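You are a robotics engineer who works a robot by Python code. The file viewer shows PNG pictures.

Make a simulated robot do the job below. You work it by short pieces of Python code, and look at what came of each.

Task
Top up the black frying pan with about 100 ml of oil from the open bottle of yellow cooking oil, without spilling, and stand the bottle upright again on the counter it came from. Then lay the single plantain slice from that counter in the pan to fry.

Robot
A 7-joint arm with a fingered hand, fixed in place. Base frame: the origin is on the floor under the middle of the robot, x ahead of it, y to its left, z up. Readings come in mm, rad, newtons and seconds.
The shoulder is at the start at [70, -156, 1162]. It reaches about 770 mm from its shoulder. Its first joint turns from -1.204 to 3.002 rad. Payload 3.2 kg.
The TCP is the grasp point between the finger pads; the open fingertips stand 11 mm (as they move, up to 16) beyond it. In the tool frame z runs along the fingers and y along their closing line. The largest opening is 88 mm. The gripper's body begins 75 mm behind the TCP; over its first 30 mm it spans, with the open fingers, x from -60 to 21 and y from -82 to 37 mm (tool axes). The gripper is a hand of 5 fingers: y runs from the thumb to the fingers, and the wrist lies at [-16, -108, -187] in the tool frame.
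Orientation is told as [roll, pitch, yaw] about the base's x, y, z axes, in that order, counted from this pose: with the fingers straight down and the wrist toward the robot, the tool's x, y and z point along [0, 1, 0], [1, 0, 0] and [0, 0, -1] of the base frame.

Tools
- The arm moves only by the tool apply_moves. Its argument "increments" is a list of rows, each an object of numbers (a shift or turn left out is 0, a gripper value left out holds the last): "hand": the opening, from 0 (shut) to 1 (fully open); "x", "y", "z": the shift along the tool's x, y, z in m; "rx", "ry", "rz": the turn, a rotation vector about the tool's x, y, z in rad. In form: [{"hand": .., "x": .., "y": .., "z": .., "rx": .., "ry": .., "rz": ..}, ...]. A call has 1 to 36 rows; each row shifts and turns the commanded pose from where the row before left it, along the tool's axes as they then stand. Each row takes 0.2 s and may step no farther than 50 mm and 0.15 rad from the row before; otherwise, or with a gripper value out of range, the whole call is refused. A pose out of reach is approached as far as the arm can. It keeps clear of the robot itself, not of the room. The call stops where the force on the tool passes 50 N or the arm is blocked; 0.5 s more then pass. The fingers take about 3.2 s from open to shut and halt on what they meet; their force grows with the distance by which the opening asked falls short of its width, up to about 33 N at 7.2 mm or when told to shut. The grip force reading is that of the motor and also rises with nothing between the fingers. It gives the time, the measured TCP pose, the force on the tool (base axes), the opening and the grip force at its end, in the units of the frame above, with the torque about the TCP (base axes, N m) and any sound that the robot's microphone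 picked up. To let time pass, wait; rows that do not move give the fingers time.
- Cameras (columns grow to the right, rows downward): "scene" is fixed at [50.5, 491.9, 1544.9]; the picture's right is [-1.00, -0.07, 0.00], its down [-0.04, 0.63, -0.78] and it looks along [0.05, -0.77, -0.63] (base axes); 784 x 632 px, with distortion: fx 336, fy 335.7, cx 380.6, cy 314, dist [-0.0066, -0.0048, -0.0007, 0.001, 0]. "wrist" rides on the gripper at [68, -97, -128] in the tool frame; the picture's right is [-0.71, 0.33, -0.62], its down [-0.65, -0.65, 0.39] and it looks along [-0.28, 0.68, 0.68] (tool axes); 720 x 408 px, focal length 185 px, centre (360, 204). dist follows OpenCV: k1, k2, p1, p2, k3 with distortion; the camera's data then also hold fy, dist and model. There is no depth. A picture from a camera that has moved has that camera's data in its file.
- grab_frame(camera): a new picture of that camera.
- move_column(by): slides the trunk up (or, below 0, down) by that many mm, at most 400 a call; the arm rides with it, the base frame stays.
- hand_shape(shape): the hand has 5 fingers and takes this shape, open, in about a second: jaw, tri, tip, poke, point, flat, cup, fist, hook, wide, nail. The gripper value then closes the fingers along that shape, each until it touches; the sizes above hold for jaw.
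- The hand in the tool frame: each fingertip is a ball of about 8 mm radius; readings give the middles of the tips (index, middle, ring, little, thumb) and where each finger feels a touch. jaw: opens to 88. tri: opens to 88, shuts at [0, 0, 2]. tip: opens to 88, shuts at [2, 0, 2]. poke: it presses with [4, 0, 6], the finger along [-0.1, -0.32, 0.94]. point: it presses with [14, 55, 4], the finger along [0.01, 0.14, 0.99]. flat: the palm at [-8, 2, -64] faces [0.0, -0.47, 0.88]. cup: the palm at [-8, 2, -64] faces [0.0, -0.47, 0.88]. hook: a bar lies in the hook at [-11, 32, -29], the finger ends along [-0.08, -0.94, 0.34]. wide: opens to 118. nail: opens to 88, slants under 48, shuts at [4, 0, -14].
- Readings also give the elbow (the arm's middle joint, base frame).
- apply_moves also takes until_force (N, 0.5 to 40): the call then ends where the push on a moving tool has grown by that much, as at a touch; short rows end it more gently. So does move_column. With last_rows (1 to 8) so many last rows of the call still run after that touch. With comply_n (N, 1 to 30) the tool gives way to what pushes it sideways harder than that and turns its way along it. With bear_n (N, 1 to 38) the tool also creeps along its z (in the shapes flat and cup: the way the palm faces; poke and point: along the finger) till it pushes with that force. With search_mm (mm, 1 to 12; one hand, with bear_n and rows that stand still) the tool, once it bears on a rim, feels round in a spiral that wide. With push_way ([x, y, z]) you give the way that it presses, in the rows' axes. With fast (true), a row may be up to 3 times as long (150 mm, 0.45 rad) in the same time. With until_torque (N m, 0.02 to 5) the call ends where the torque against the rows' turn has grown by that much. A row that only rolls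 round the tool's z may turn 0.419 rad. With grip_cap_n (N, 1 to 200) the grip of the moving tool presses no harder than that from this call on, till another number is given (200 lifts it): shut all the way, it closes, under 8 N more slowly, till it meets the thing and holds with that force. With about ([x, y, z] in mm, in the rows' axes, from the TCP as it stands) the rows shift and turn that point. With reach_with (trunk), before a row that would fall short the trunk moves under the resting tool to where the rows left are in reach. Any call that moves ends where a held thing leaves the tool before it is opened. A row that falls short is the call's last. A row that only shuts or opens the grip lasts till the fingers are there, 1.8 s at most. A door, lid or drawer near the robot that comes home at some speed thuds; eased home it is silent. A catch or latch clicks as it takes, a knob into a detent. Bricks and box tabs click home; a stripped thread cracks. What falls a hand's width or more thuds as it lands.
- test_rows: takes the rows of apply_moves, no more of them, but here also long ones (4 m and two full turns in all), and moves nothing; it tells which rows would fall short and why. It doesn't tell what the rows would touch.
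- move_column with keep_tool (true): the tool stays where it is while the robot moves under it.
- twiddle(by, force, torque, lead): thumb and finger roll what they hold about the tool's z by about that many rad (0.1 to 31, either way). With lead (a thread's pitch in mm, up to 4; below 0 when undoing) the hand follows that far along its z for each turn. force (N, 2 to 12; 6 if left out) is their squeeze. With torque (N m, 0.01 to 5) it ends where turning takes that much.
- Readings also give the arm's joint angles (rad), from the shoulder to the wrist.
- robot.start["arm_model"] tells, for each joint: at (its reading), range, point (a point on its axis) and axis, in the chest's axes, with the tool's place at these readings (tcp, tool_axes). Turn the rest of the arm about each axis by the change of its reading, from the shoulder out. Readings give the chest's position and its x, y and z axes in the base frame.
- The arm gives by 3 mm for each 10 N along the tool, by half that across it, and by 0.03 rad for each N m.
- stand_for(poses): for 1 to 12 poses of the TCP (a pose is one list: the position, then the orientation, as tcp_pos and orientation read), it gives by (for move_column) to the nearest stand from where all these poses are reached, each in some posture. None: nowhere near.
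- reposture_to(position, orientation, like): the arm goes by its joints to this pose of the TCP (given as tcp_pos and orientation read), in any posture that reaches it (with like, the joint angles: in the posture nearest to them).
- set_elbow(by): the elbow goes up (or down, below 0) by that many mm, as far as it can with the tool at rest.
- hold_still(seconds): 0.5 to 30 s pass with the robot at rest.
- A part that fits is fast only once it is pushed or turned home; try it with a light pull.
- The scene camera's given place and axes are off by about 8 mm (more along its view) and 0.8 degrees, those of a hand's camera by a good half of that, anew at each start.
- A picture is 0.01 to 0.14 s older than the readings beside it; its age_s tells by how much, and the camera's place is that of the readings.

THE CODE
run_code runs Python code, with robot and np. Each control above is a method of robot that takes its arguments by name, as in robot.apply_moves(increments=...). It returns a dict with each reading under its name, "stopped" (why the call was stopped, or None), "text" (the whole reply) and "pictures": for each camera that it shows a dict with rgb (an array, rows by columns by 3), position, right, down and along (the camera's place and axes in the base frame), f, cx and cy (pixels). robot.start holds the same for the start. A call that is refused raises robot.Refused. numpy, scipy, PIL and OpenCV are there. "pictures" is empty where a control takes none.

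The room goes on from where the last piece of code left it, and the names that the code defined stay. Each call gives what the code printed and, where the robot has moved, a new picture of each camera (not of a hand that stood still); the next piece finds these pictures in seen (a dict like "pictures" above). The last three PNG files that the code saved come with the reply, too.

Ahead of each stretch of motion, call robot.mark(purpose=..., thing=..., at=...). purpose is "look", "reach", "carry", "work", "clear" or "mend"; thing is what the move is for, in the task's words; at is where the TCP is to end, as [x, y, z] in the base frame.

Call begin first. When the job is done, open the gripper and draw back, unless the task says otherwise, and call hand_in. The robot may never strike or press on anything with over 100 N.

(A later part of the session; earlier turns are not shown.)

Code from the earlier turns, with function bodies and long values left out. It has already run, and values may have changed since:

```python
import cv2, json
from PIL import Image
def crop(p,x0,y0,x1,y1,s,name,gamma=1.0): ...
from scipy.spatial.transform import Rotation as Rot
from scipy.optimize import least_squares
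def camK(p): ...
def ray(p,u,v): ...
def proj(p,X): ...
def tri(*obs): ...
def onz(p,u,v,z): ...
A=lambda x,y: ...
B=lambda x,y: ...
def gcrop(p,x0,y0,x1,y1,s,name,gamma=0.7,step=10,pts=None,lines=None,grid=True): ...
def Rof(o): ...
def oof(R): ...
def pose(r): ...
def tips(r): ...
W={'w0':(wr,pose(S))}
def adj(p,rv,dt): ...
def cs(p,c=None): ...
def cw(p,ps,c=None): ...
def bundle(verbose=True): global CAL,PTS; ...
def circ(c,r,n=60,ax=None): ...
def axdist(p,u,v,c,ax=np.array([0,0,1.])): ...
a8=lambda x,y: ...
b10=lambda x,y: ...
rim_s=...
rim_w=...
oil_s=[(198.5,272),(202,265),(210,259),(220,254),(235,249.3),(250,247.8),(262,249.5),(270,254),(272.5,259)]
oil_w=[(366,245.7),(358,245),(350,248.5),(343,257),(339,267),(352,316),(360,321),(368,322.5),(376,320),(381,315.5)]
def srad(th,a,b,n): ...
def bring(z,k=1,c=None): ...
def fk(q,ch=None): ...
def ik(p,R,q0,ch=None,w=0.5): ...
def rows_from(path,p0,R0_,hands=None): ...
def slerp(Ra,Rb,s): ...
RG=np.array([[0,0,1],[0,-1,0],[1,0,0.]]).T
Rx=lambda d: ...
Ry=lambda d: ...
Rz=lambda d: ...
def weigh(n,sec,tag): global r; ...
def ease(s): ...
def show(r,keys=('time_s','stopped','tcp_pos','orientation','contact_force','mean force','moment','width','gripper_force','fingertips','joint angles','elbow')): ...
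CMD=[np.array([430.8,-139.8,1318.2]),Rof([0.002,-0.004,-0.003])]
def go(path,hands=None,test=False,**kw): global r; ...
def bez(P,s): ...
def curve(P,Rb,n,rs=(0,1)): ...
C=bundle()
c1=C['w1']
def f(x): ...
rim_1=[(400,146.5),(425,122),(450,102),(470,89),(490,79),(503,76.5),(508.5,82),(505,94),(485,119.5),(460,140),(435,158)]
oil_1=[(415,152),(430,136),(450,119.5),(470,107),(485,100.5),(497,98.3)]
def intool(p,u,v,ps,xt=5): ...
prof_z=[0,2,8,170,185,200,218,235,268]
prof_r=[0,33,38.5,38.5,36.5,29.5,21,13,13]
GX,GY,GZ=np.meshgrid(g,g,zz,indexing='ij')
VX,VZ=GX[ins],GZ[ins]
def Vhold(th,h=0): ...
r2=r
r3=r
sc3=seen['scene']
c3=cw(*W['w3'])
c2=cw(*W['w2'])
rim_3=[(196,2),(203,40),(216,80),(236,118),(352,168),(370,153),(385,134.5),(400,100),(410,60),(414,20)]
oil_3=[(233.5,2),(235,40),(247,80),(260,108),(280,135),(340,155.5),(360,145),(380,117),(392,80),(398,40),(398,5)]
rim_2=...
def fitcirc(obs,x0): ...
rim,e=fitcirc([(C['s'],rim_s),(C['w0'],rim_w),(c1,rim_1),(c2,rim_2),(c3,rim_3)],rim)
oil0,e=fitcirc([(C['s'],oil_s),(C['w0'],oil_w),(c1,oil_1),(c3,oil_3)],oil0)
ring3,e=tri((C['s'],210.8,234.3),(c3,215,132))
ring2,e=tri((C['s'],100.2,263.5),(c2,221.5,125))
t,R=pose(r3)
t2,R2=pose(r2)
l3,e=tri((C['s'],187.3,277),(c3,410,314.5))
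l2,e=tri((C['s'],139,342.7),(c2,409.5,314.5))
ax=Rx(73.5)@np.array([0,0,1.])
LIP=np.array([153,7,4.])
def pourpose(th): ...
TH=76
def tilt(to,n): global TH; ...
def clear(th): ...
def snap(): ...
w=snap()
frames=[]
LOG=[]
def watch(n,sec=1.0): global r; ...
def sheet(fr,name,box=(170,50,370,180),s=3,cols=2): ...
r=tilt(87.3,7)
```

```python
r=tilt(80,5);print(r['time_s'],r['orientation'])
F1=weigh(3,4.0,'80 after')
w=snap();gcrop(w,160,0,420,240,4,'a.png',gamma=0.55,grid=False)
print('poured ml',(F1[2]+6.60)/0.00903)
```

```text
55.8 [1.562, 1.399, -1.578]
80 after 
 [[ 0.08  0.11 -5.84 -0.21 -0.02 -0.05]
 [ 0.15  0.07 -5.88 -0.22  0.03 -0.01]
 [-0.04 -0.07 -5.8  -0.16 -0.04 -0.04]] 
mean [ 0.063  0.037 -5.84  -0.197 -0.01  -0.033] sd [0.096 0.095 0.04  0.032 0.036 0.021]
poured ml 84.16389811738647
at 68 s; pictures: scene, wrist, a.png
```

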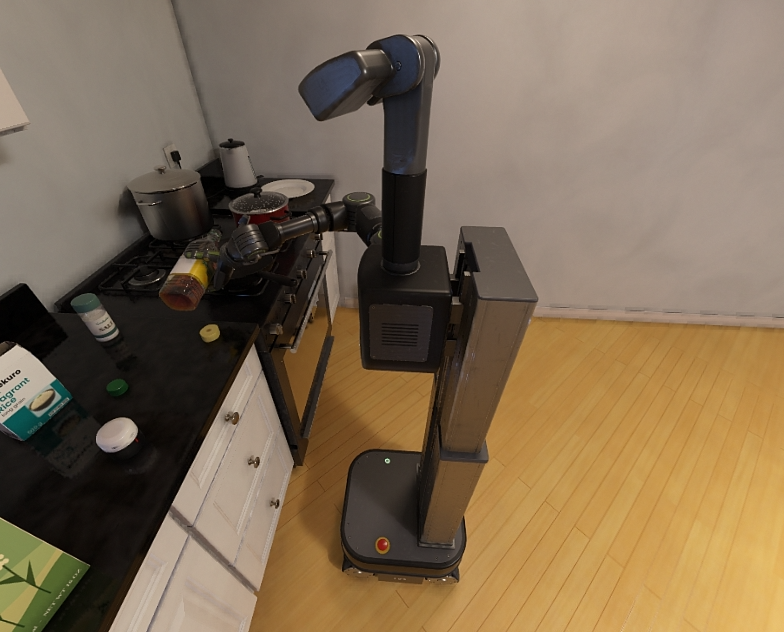

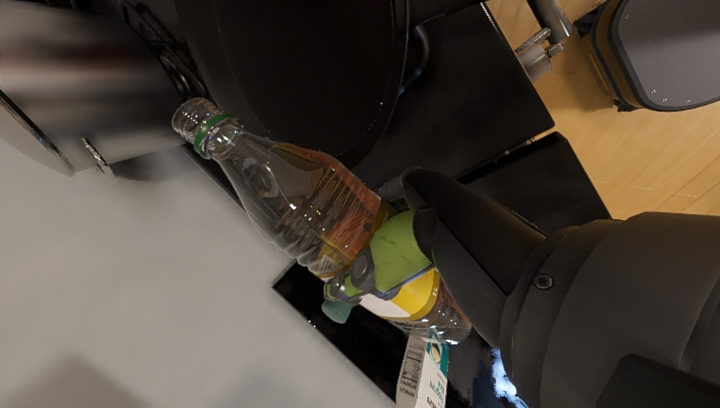

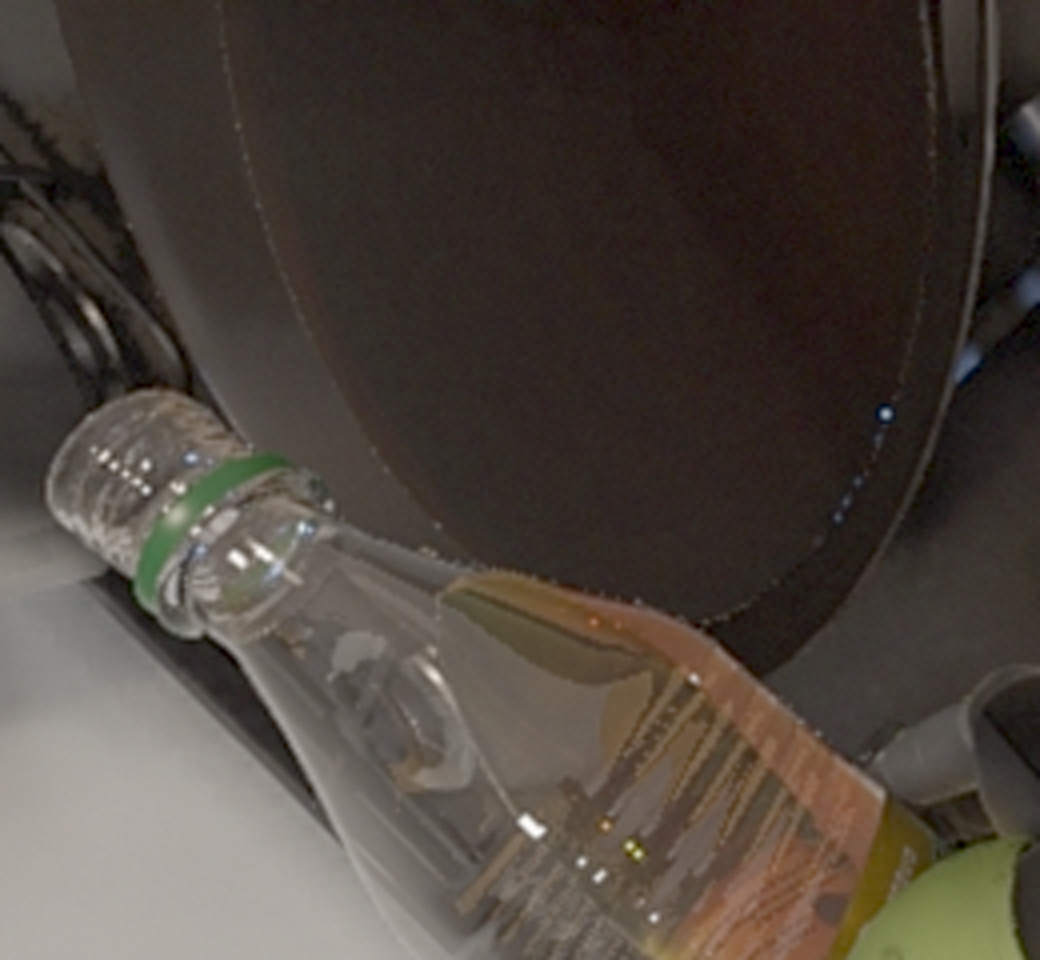

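```python
w80=w;r80=r
gcrop(W['w3'][0],255,130,385,260,8,'a.png',gamma=0.5)
gcrop(w80,255,130,385,260,8,'b.png',gamma=0.5)
def Vfront(th,s):
    th=np.radians(th);rf=np.interp(s,prof_z,prof_r);H=(VZ-s)*np.cos(th)-(VX-rf)*np.sin(th);return (H<0).sum()/1000
for th in(72.5,73.5,76.9,77.9): print(th,[(s_,round(Vfront(th,s_))) for s_ in(212,214,216,218,220)])
for rr_ in(r3,r80): print(np.degrees(np.arccos(pose(rr_)[1][2,0])))
```

```text
72.5 [(212, 672), (214, 694), (216, 714), (218, 734), (220, 754)]
73.5 [(212, 646), (214, 667), (216, 689), (218, 710), (220, 730)]
76.9 [(212, 545), (214, 567), (216, 588), (218, 610), (220, 631)]
77.9 [(212, 515), (214, 536), (216, 557), (218, 578), (220, 599)]
75.74816814713675
80.32936223121457
at 68 s; pictures: a.png, b.png
```

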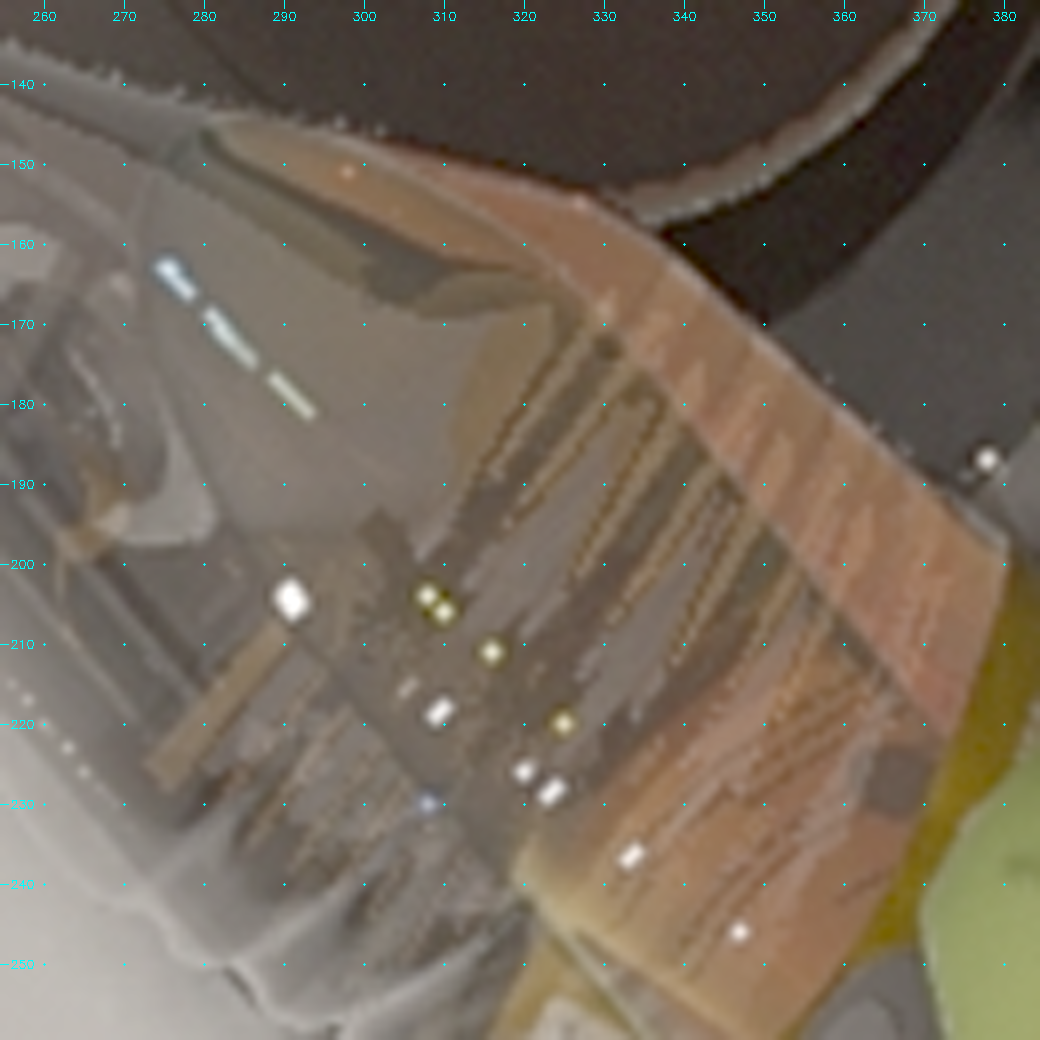

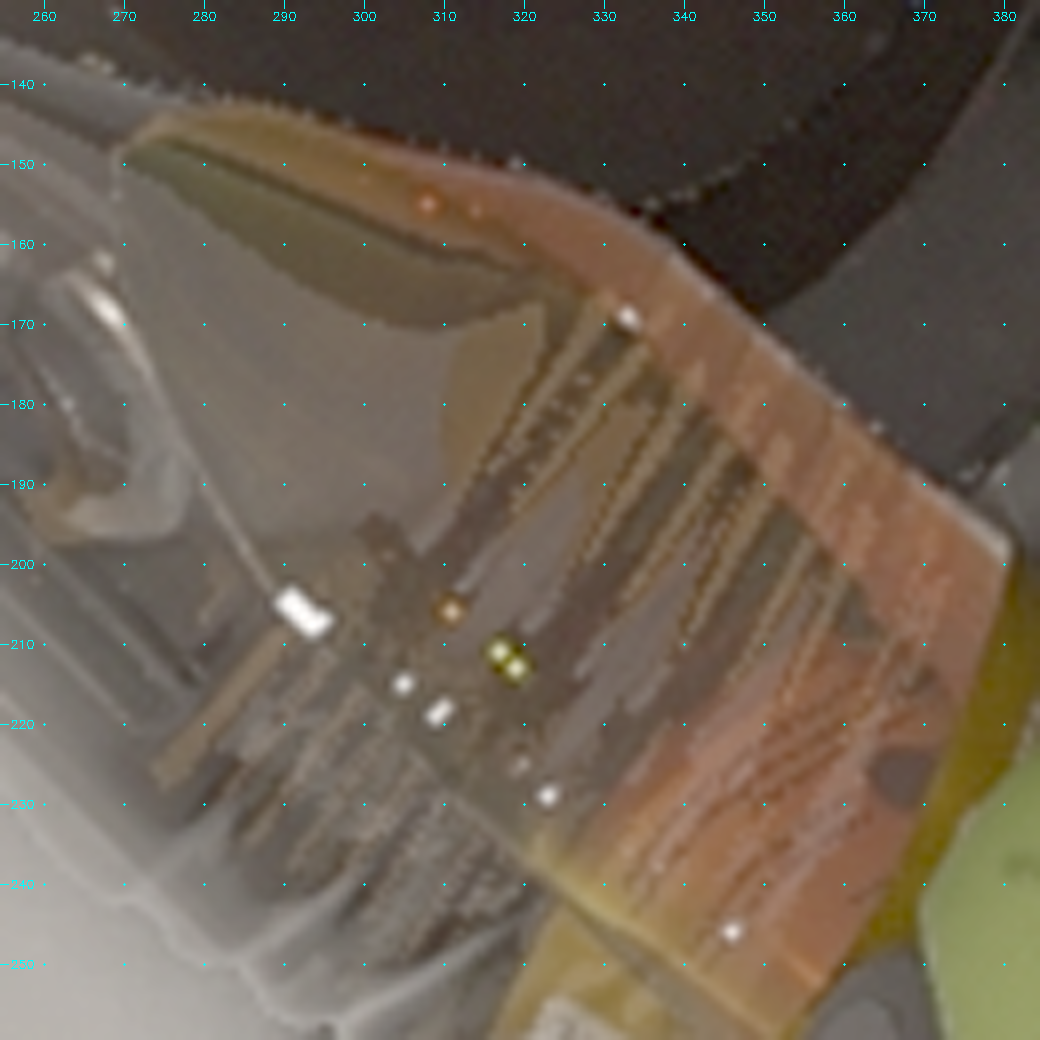

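```python
gcrop(W['w3'][0],380,255,480,350,10,'a.png',gamma=0.5)
gcrop(w80,380,255,480,350,10,'b.png',gamma=0.5)
im=np.hstack([sc3['rgb'][220:320,150:230],seen['scene']['rgb'][220:320,150:230]])
crop(im,0,0,160,100,8,'c.png',0.55)
```

```text
at 68 s; pictures: a.png, b.png, c.png
```

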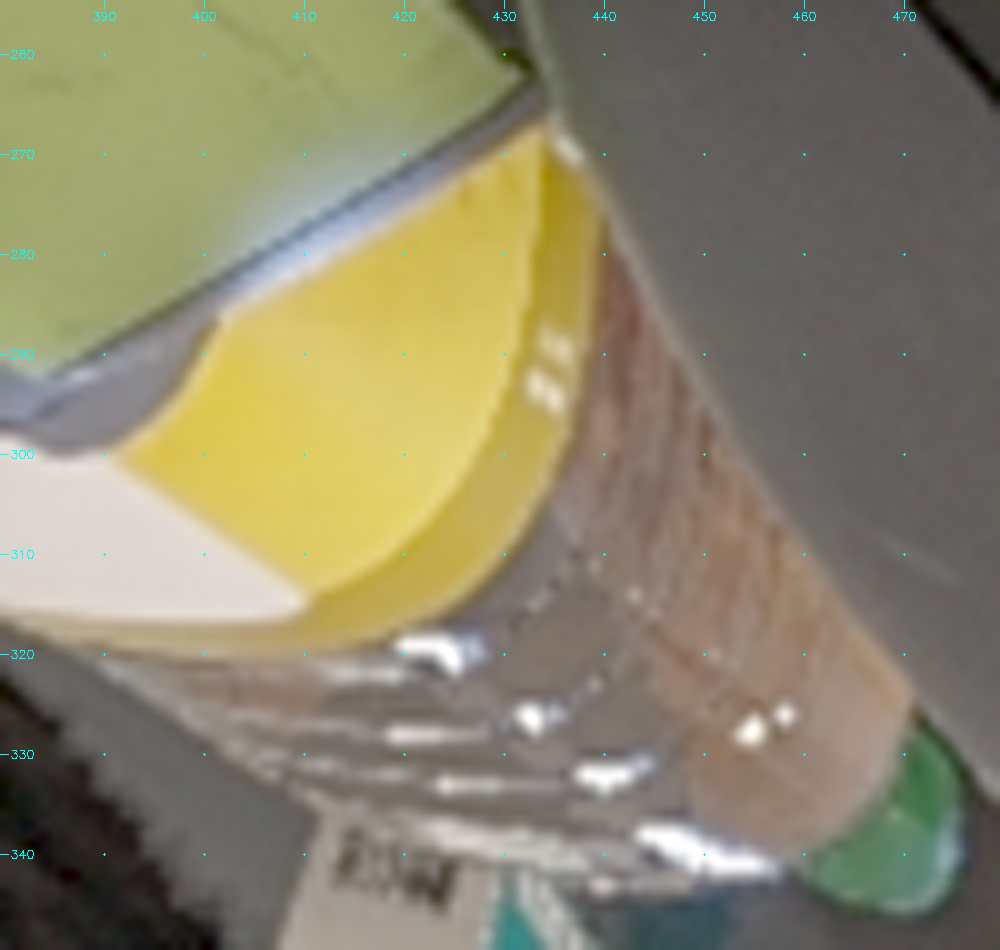

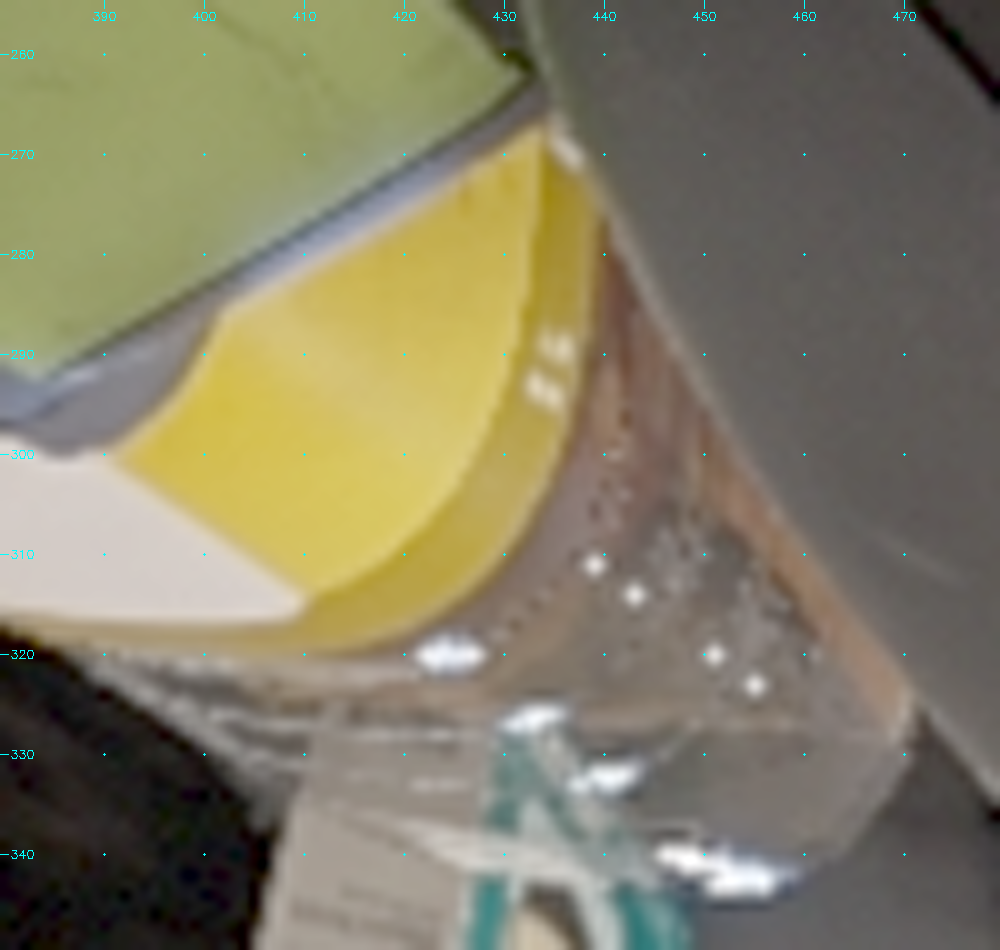

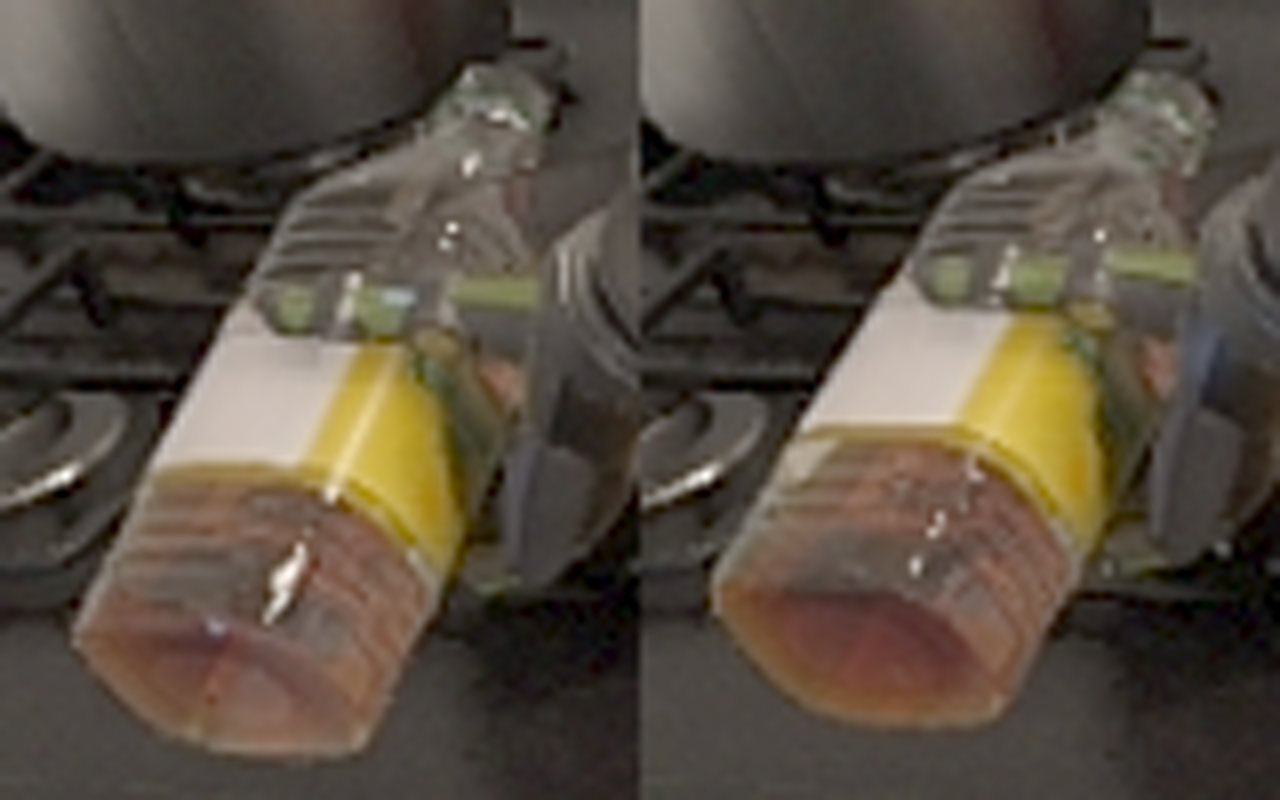

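```python
def toolcam(p,ps):
    q=cw(p,ps);t,R=ps;q=dict(q)
    for k in('right','down','along'):q[k]=R.T@q[k]
    q['position']=R.T@(q['position']-t);return q
tc=toolcam(*W['w3'])
pz=[0,8,168,178,187,200,218,232,238,268];pr=[35,39.7,39.7,39,36.5,30.5,21,14.7,13.6,13.6];pn=[3.2,3.2,3.2,3.1,2.9,2.6,2.2,2,2,2]
def bframe(x):  # x: axis point at tool x=0 (y,z), base x, tilts
    Rb=Rot.from_rotvec([x[5],x[3],x[4]]).as_matrix();return np.array([0,x[0],x[1]])+Rb@[x[2],0,0],Rb
def sdf(P,x):
    o,Rb=bframe(x);Q=(P-o)@Rb;n=np.interp(Q[:,0],pz,pn)
    return (np.abs(Q[:,1])**n+np.abs(Q[:,2])**n)**(1/n)-np.interp(Q[:,0],pz,pr)
sil=[(245,132.5),(260,137.5),(280,142),(300,147),(320,152),(335,158),(379,196),(219,165),(229,180),(240,202),(250,220),(262,236),(388,320.5),(381,316),(320,277)]
E76=[(279.5,145),(274,151),(271.8,160),(274,176),(281,195),(291,209),(304,224),(319,239.5),(290,146),(300,149.5),(310,155.5),(321,163),(340,181),(360,206),(373,220.5)]
E80=[(274,144.5),(269,149),(269,160),(273,175),(280,190),(287,201),(300,214.5),(310,225),(320,235),(283,143),(322,163.5),(340,179.5)]
ts=np.arange(90,280,0.5)
def f(x):
    out=[]
    for q in sil:
        o,w=ray(tc,*q);out.append(sdf(o+np.outer(ts,w),x).min())
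    o,Rb=bframe(x)
    out+=list((proj(tc,o+Rb@[251,0,0])[0]-[215,132])/1.5)
    out+=[(x[0]+3)/2,(x[1]+1)/3,(x[2]+116)/2,x[5]/0.05]
    for E,rr_,h in((E76,r3,x[6]),(E80,r80,x[7])):
        up=pose(rr_)[1][2]
        for q in E:
            o,w=ray(tc,*q);P=o+w*(h-o@up)/(w@up);out.append(sdf(P[None],x)[0]+0.7)
    return out
s=least_squares(f,[-3,-1,-116,-.05,-.02,0,8,-3],x_scale=[1,1,1,.01,.01,.01,1,1],diff_step=1e-3,loss='soft_l1');print(s.x,np.std(s.fun));BX=s.x
o,Rb=bframe(BX);Q=np.c_[GZ.ravel(),GX.ravel(),GY.ravel()];P=o+Q@Rb.T;P=P[sdf(P,BX)<-1.0]
V=[((P@pose(rr_)[1][2])<h).sum()/1000 for rr_,h in((r3,BX[6]),(r80,BX[7]))];print(V,V[0]-V[1],Rb[:,0])
F1b=weigh(2,4.0,'80 after')
print(np.degrees(np.arccos(pose(r)[1][2,0])),r['joint angles'],r3['joint angles'])
for rr_ in(r3,r80,r):
    Rch=np.array(rr_['chest axes']).T;print(np.degrees(np.arccos((Rch@fk(np.array(rr_['joint angles']))[1])[2,0])))
```

```text
[  -0.352    4.229 -109.489   -0.073   -0.012    0.067    7.258    0.235] 1.0343777650547343
[np.float64(659.45), np.float64(542.748)] 116.702 [ 0.997 -0.014  0.072]
80 after 
 [[-0.06 -0.07 -5.88 -0.18  0.01  0.  ]
 [-0.02  0.01 -5.89 -0.14 -0.01  0.  ]] 
mean [-0.04  -0.03  -5.885 -0.16   0.     0.   ] sd [0.028 0.057 0.007 0.028 0.014 0.   ]
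80.32936223121457 [1.552, 1.274, 1.576, 2.021, 0.749, 1.021, 0.906] [1.534, 1.23, 1.571, 2.011, 0.684, 1.073, 0.897]
75.68958805099551
80.23434417860842
80.23262479142902
at 76 s; pictures: scene, wrist
```

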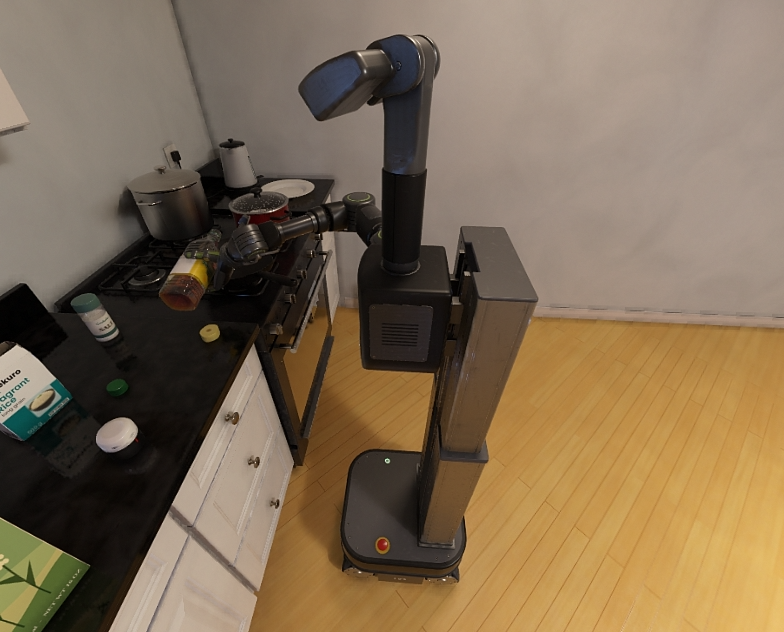

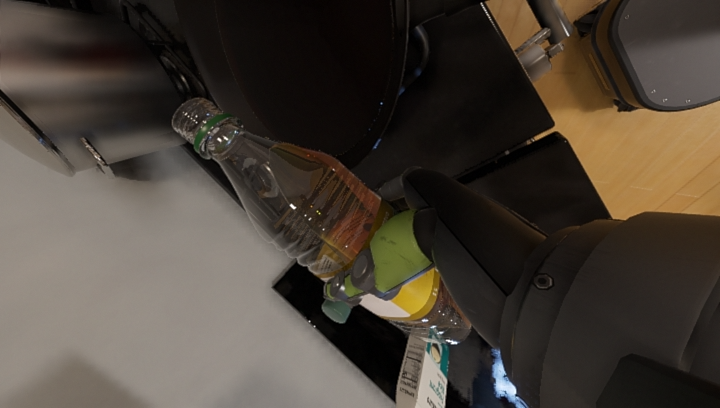

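```python
c80=cw(w80,pose(r80))
nm=['sc1','sc2','sc3','sc4','sc5','sc6','corner','salt','cap','estop','k1','riceR']
for n in nm: print(n,proj(c3,PTS[n])[0],proj(c80,PTS[n])[0])
gcrop(c3,520,0,720,160,6,'a.png',pts=proj(c3,[PTS[n] for n in nm]))
gcrop(c80,520,0,720,160,6,'b.png',pts=proj(c80,[PTS[n] for n in nm]))
```

```text
sc1 [708.146 122.59 ] [687.011 102.706]
sc2 [682.399 121.   ] [663.491 101.92 ]
sc3 [671.464 112.131] [653.652  93.523]
sc4 [641.409  37.415] [627.339  18.477]
sc5 [655.581  15.354] [641.369  -4.718]
sc6 [682.267  -6.541] [667.406 -27.993]
corner [582.916 147.261] [568.648 141.965]
salt [328.965 319.29 ] [333.628 312.119]
cap [466.859 340.583] [463.765 322.5  ]
estop [773.563  93.336] [747.546  72.157]
k1 [626.343 257.74 ] [607.823 238.667]
riceR [431.732 337.601] [431.056 321.458]
at 76 s; pictures: a.png, b.png
```

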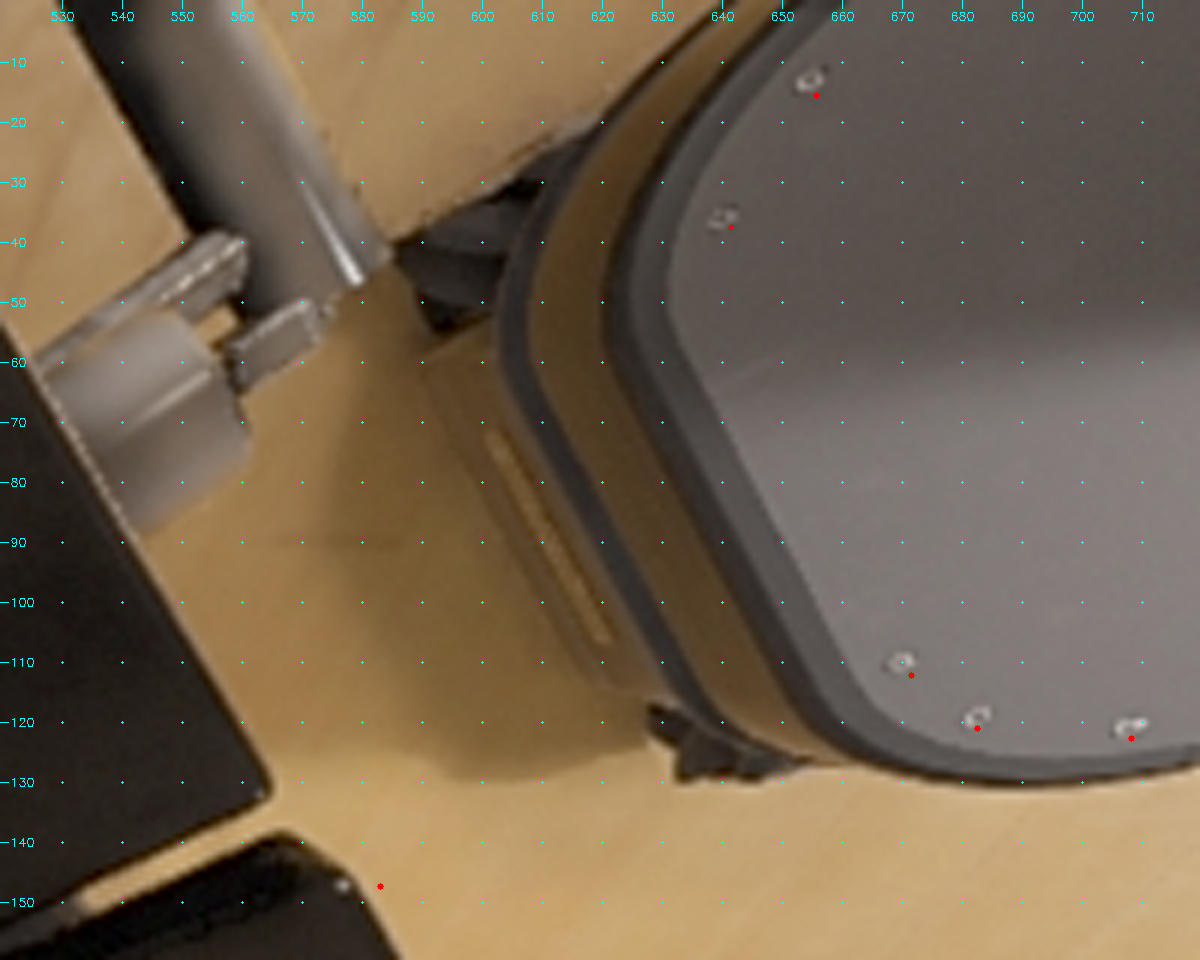

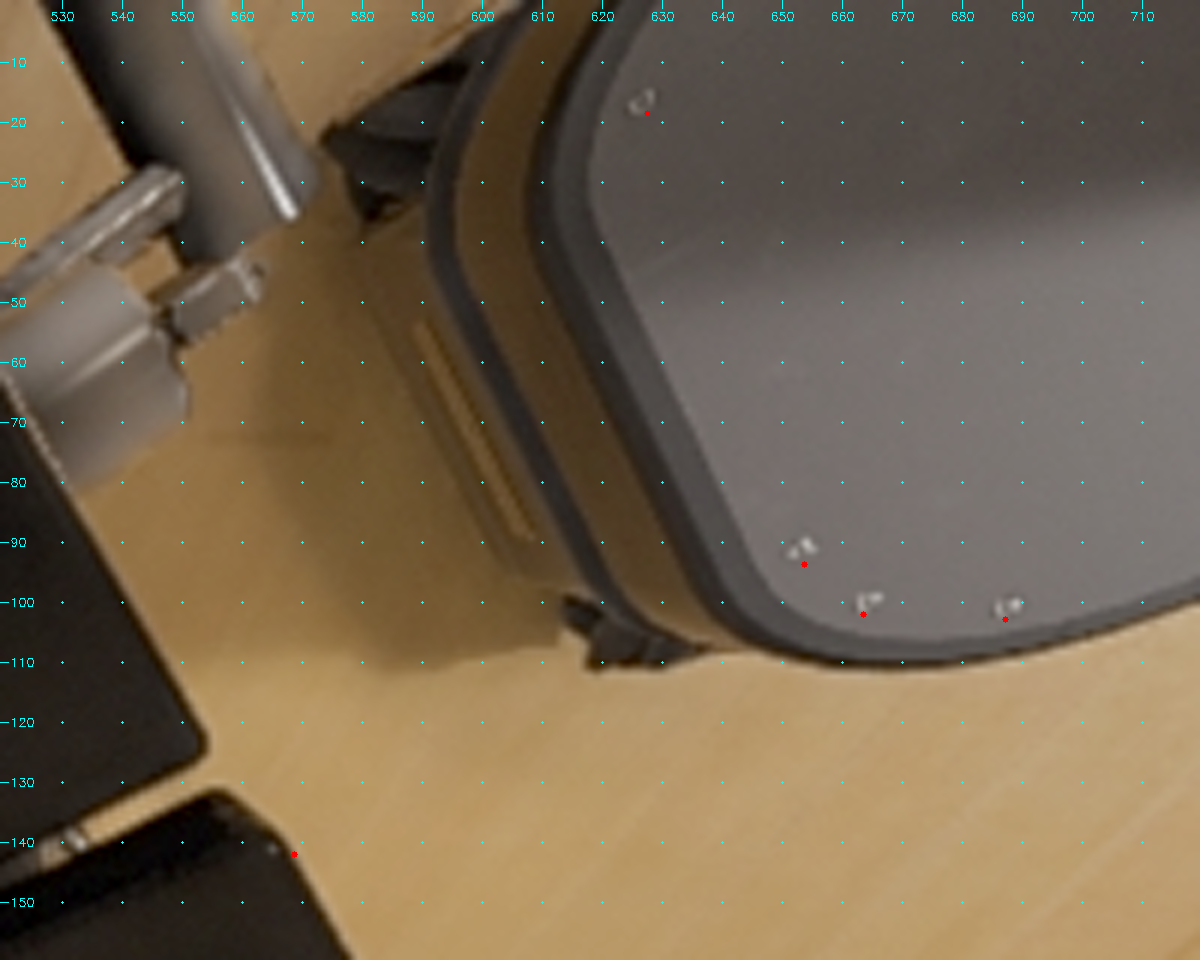

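```python
E83=[(240.4,134.1),(245.9,149.6),(254.1,168.4),(262.1,183.4),(273.4,197.1),(284.6,210.4),(299.6,224.6),(313.4,235.9),(269.6,139.6),(289.6,150.1),(309.6,161.6),(324.6,172.6),(349.6,195.1),(374.6,217.1)]
r83={'tcp_pos':[594.9,-239.4,1053.4],'orientation':[1.52,1.458,-1.617]}
sets=((E76,r3),(E80,r80),(E83,r83))
pr0=np.array(pr,float)
def f(x):
    global pr
    pr=pr0.copy();pr[3:8]+=x[9:14]
    out=list(x[9:14]/2)
    for q in sil:
        o,w=ray(tc,*q);out.append(sdf(o+np.outer(ts,w),x).min())
    o,Rb=bframe(x)
    out+=list((proj(tc,o+Rb@[251,0,0])[0]-[215,132])/1.5)
    out+=[(x[0]+3)/2,(x[1]+1)/3,(x[2]+115)/2,x[5]/0.05]
    for (E,rr_),h in zip(sets,x[6:9]):
        up=pose(rr_)[1][2]
        for q in E:
            o,w=ray(tc,*q);P=o+w*(h-o@up)/(w@up);out.append(sdf(P[None],x)[0]+x[14])
    return out
s=least_squares(f,np.r_[BX,5,[.1]*5,1],x_scale=[1,1,1,.01,.01,.01]+[1]*9,loss='soft_l1');print(s.x,np.std(s.fun));BX2=s.x;print(np.array(f(BX2)).round(1))
o,Rb=bframe(BX2);P=o+Q@Rb.T;P=P[sdf(P,BX2)<-1.0]
V=[((P@pose(rr_)[1][2])<h).sum()/1000 for (E,rr_),h in zip(sets,BX2[6:9])];print(V)
gcrop(frames[0][2],235,125,385,260,7,'a.png',gamma=0.45)
gcrop(frames[3][2],235,125,385,260,7,'b.png',gamma=0.45)
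gcrop(w80,235,125,385,260,7,'c.png',gamma=0.45,pts=E83,lines=[E76[:8],E76[8:]])
```

```text
[  -1.087    1.895 -111.111   -0.075   -0.019    0.128    8.731    1.653    6.656   -0.759   -0.059    0.723    1.237    0.919    1.015] 1.0801890649112158
[-0.4 -0.   0.4  0.6  0.5  0.9  0.3  0.1 -1.  -0.6  0.4 -0.9  0.9 -0.1 -0.4 -0.9 -1.1  0.  -0.  -0.4 -0.9  1.5  1.   1.   1.9  2.6 -0.3 -1.4 -1.1  0.1  2.
  0.4 -0.2 -1.7 -0.7 -0.6 -1.2 -0.2  0.6 -1.1 -0.9  0.  -0.  -0.5  0.2  0.6  0.7 -1.4 -0.6 -0.3  0.8 -1.  -0.7  0.1 -2.1  0.8  3.4  0.7  0.6  0.5 -0.7  3.
  0.9  0.5  0.6  1.1  2.4]
[np.float64(677.901), np.float64(559.665), np.float64(637.464)]
at 76 s; pictures: a.png, b.png, c.png
```

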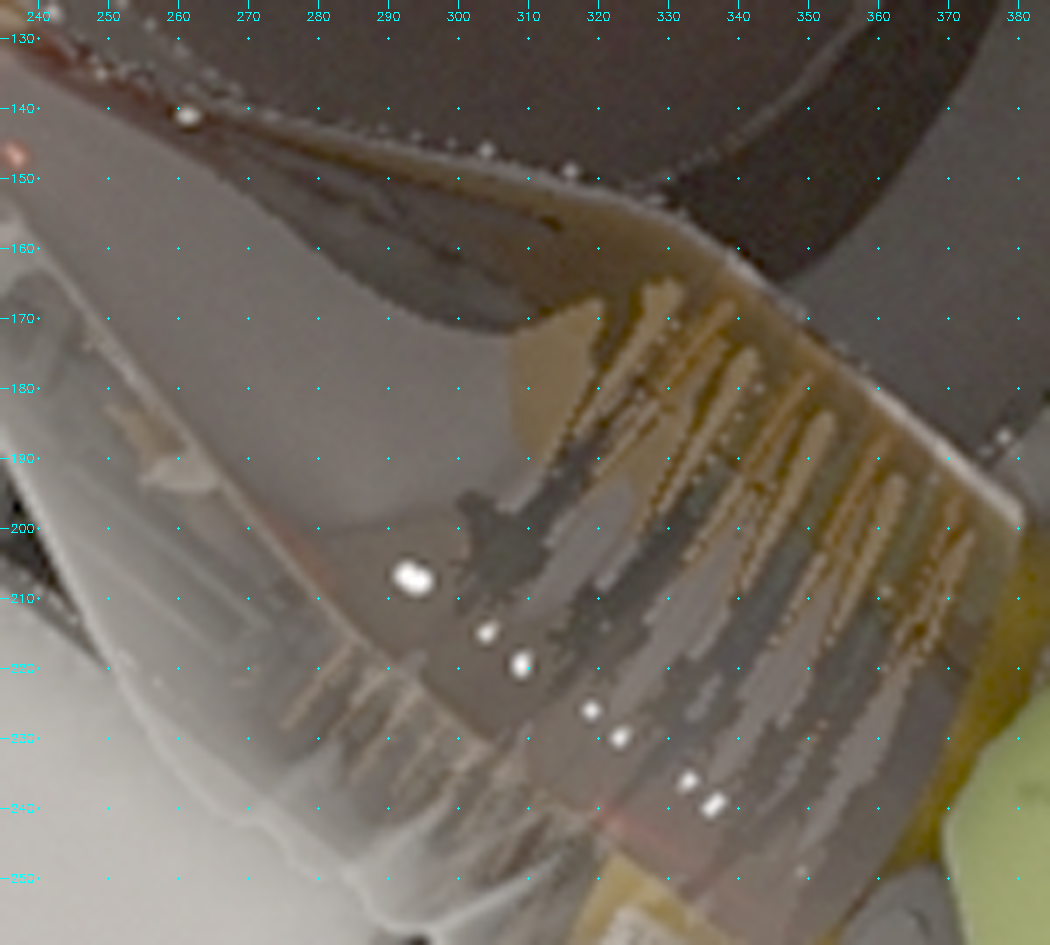

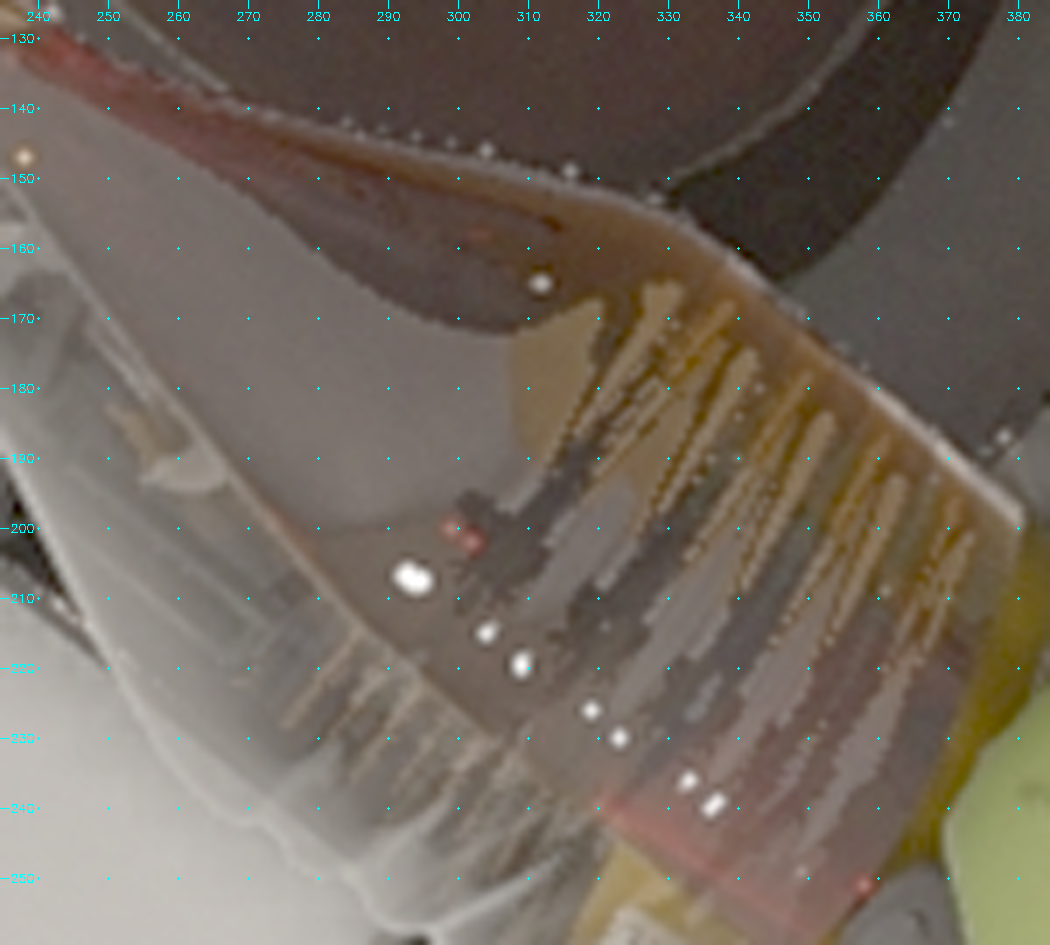

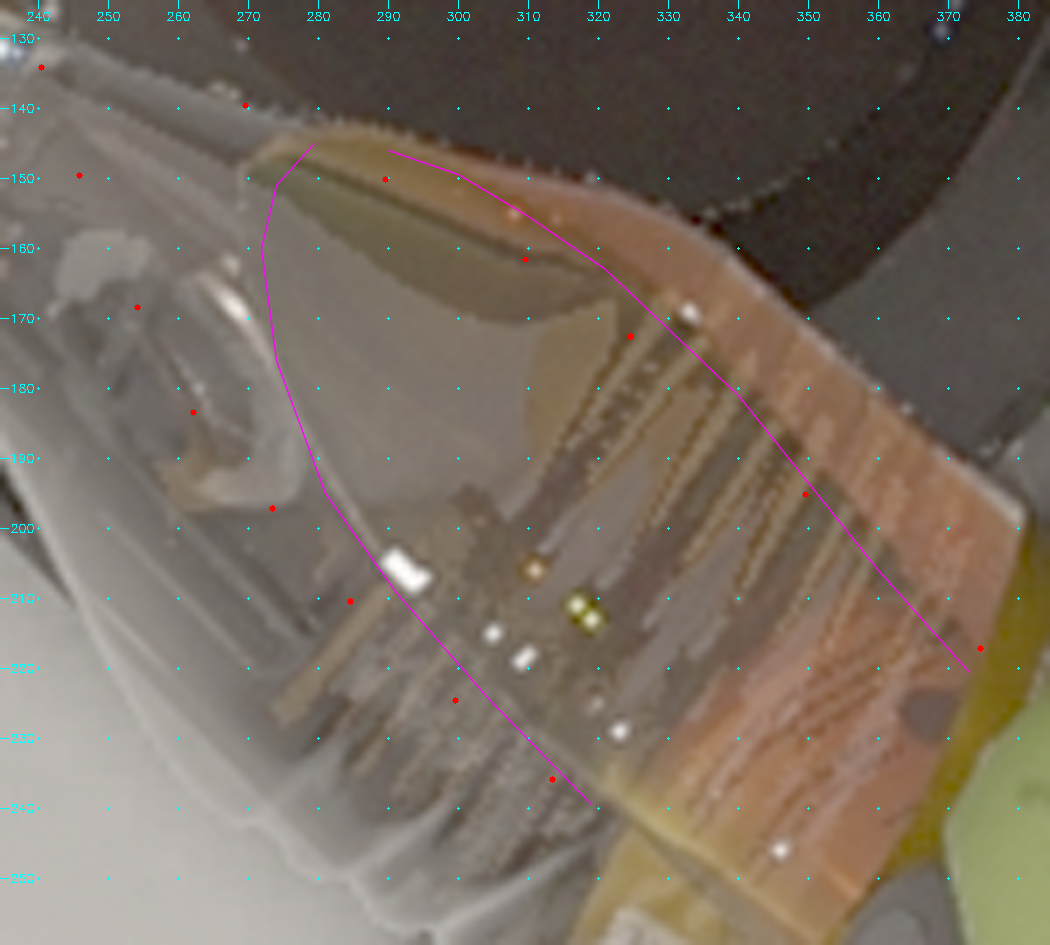

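```python
robot.mark(purpose='work',thing='pour about 100 ml of oil into the black frying pan',at=pourpose(87.7)[0].round().tolist())
n0=len(frames)
r=tilt(87.7,8);print(r['time_s'],np.degrees(np.arccos(pose(r)[1][2,0])))
frames.append((r['time_s'],TH,snap()))
watch(2)
r=tilt(80,5);print(r['time_s'],np.degrees(np.arccos(pose(r)[1][2,0])))
F2=weigh(2,5.0,'80 after top-up')
w80b=snap();r80b=r;frames.append((r['time_s'],TH,w80b))
print('poured ml',(F2[2]+6.60)/0.00903)
sheet(frames[n0:],'a.png')
gcrop(w80b,235,125,385,260,7,'c.png',gamma=0.45,lines=[E80[:9]])
```

```text
77.8 87.60545574111428
78.9 87.7 [-0.35, 0.0, -5.66] 105 
80.0 87.7 [0.18, -0.17, -5.99] 69 
81.5 80.0469737482481
80 after top-up 
 [[ 0.04  0.11 -5.78 -0.18  0.05 -0.01]
 [ 0.   -0.06 -5.87 -0.19  0.02  0.02]] 
mean [ 0.02   0.025 -5.825 -0.185  0.035  0.005] sd [0.028 0.12  0.064 0.007 0.021 0.021]
poured ml 85.82502768549274
at 92 s; pictures: scene, wrist, a.png, c.png
```

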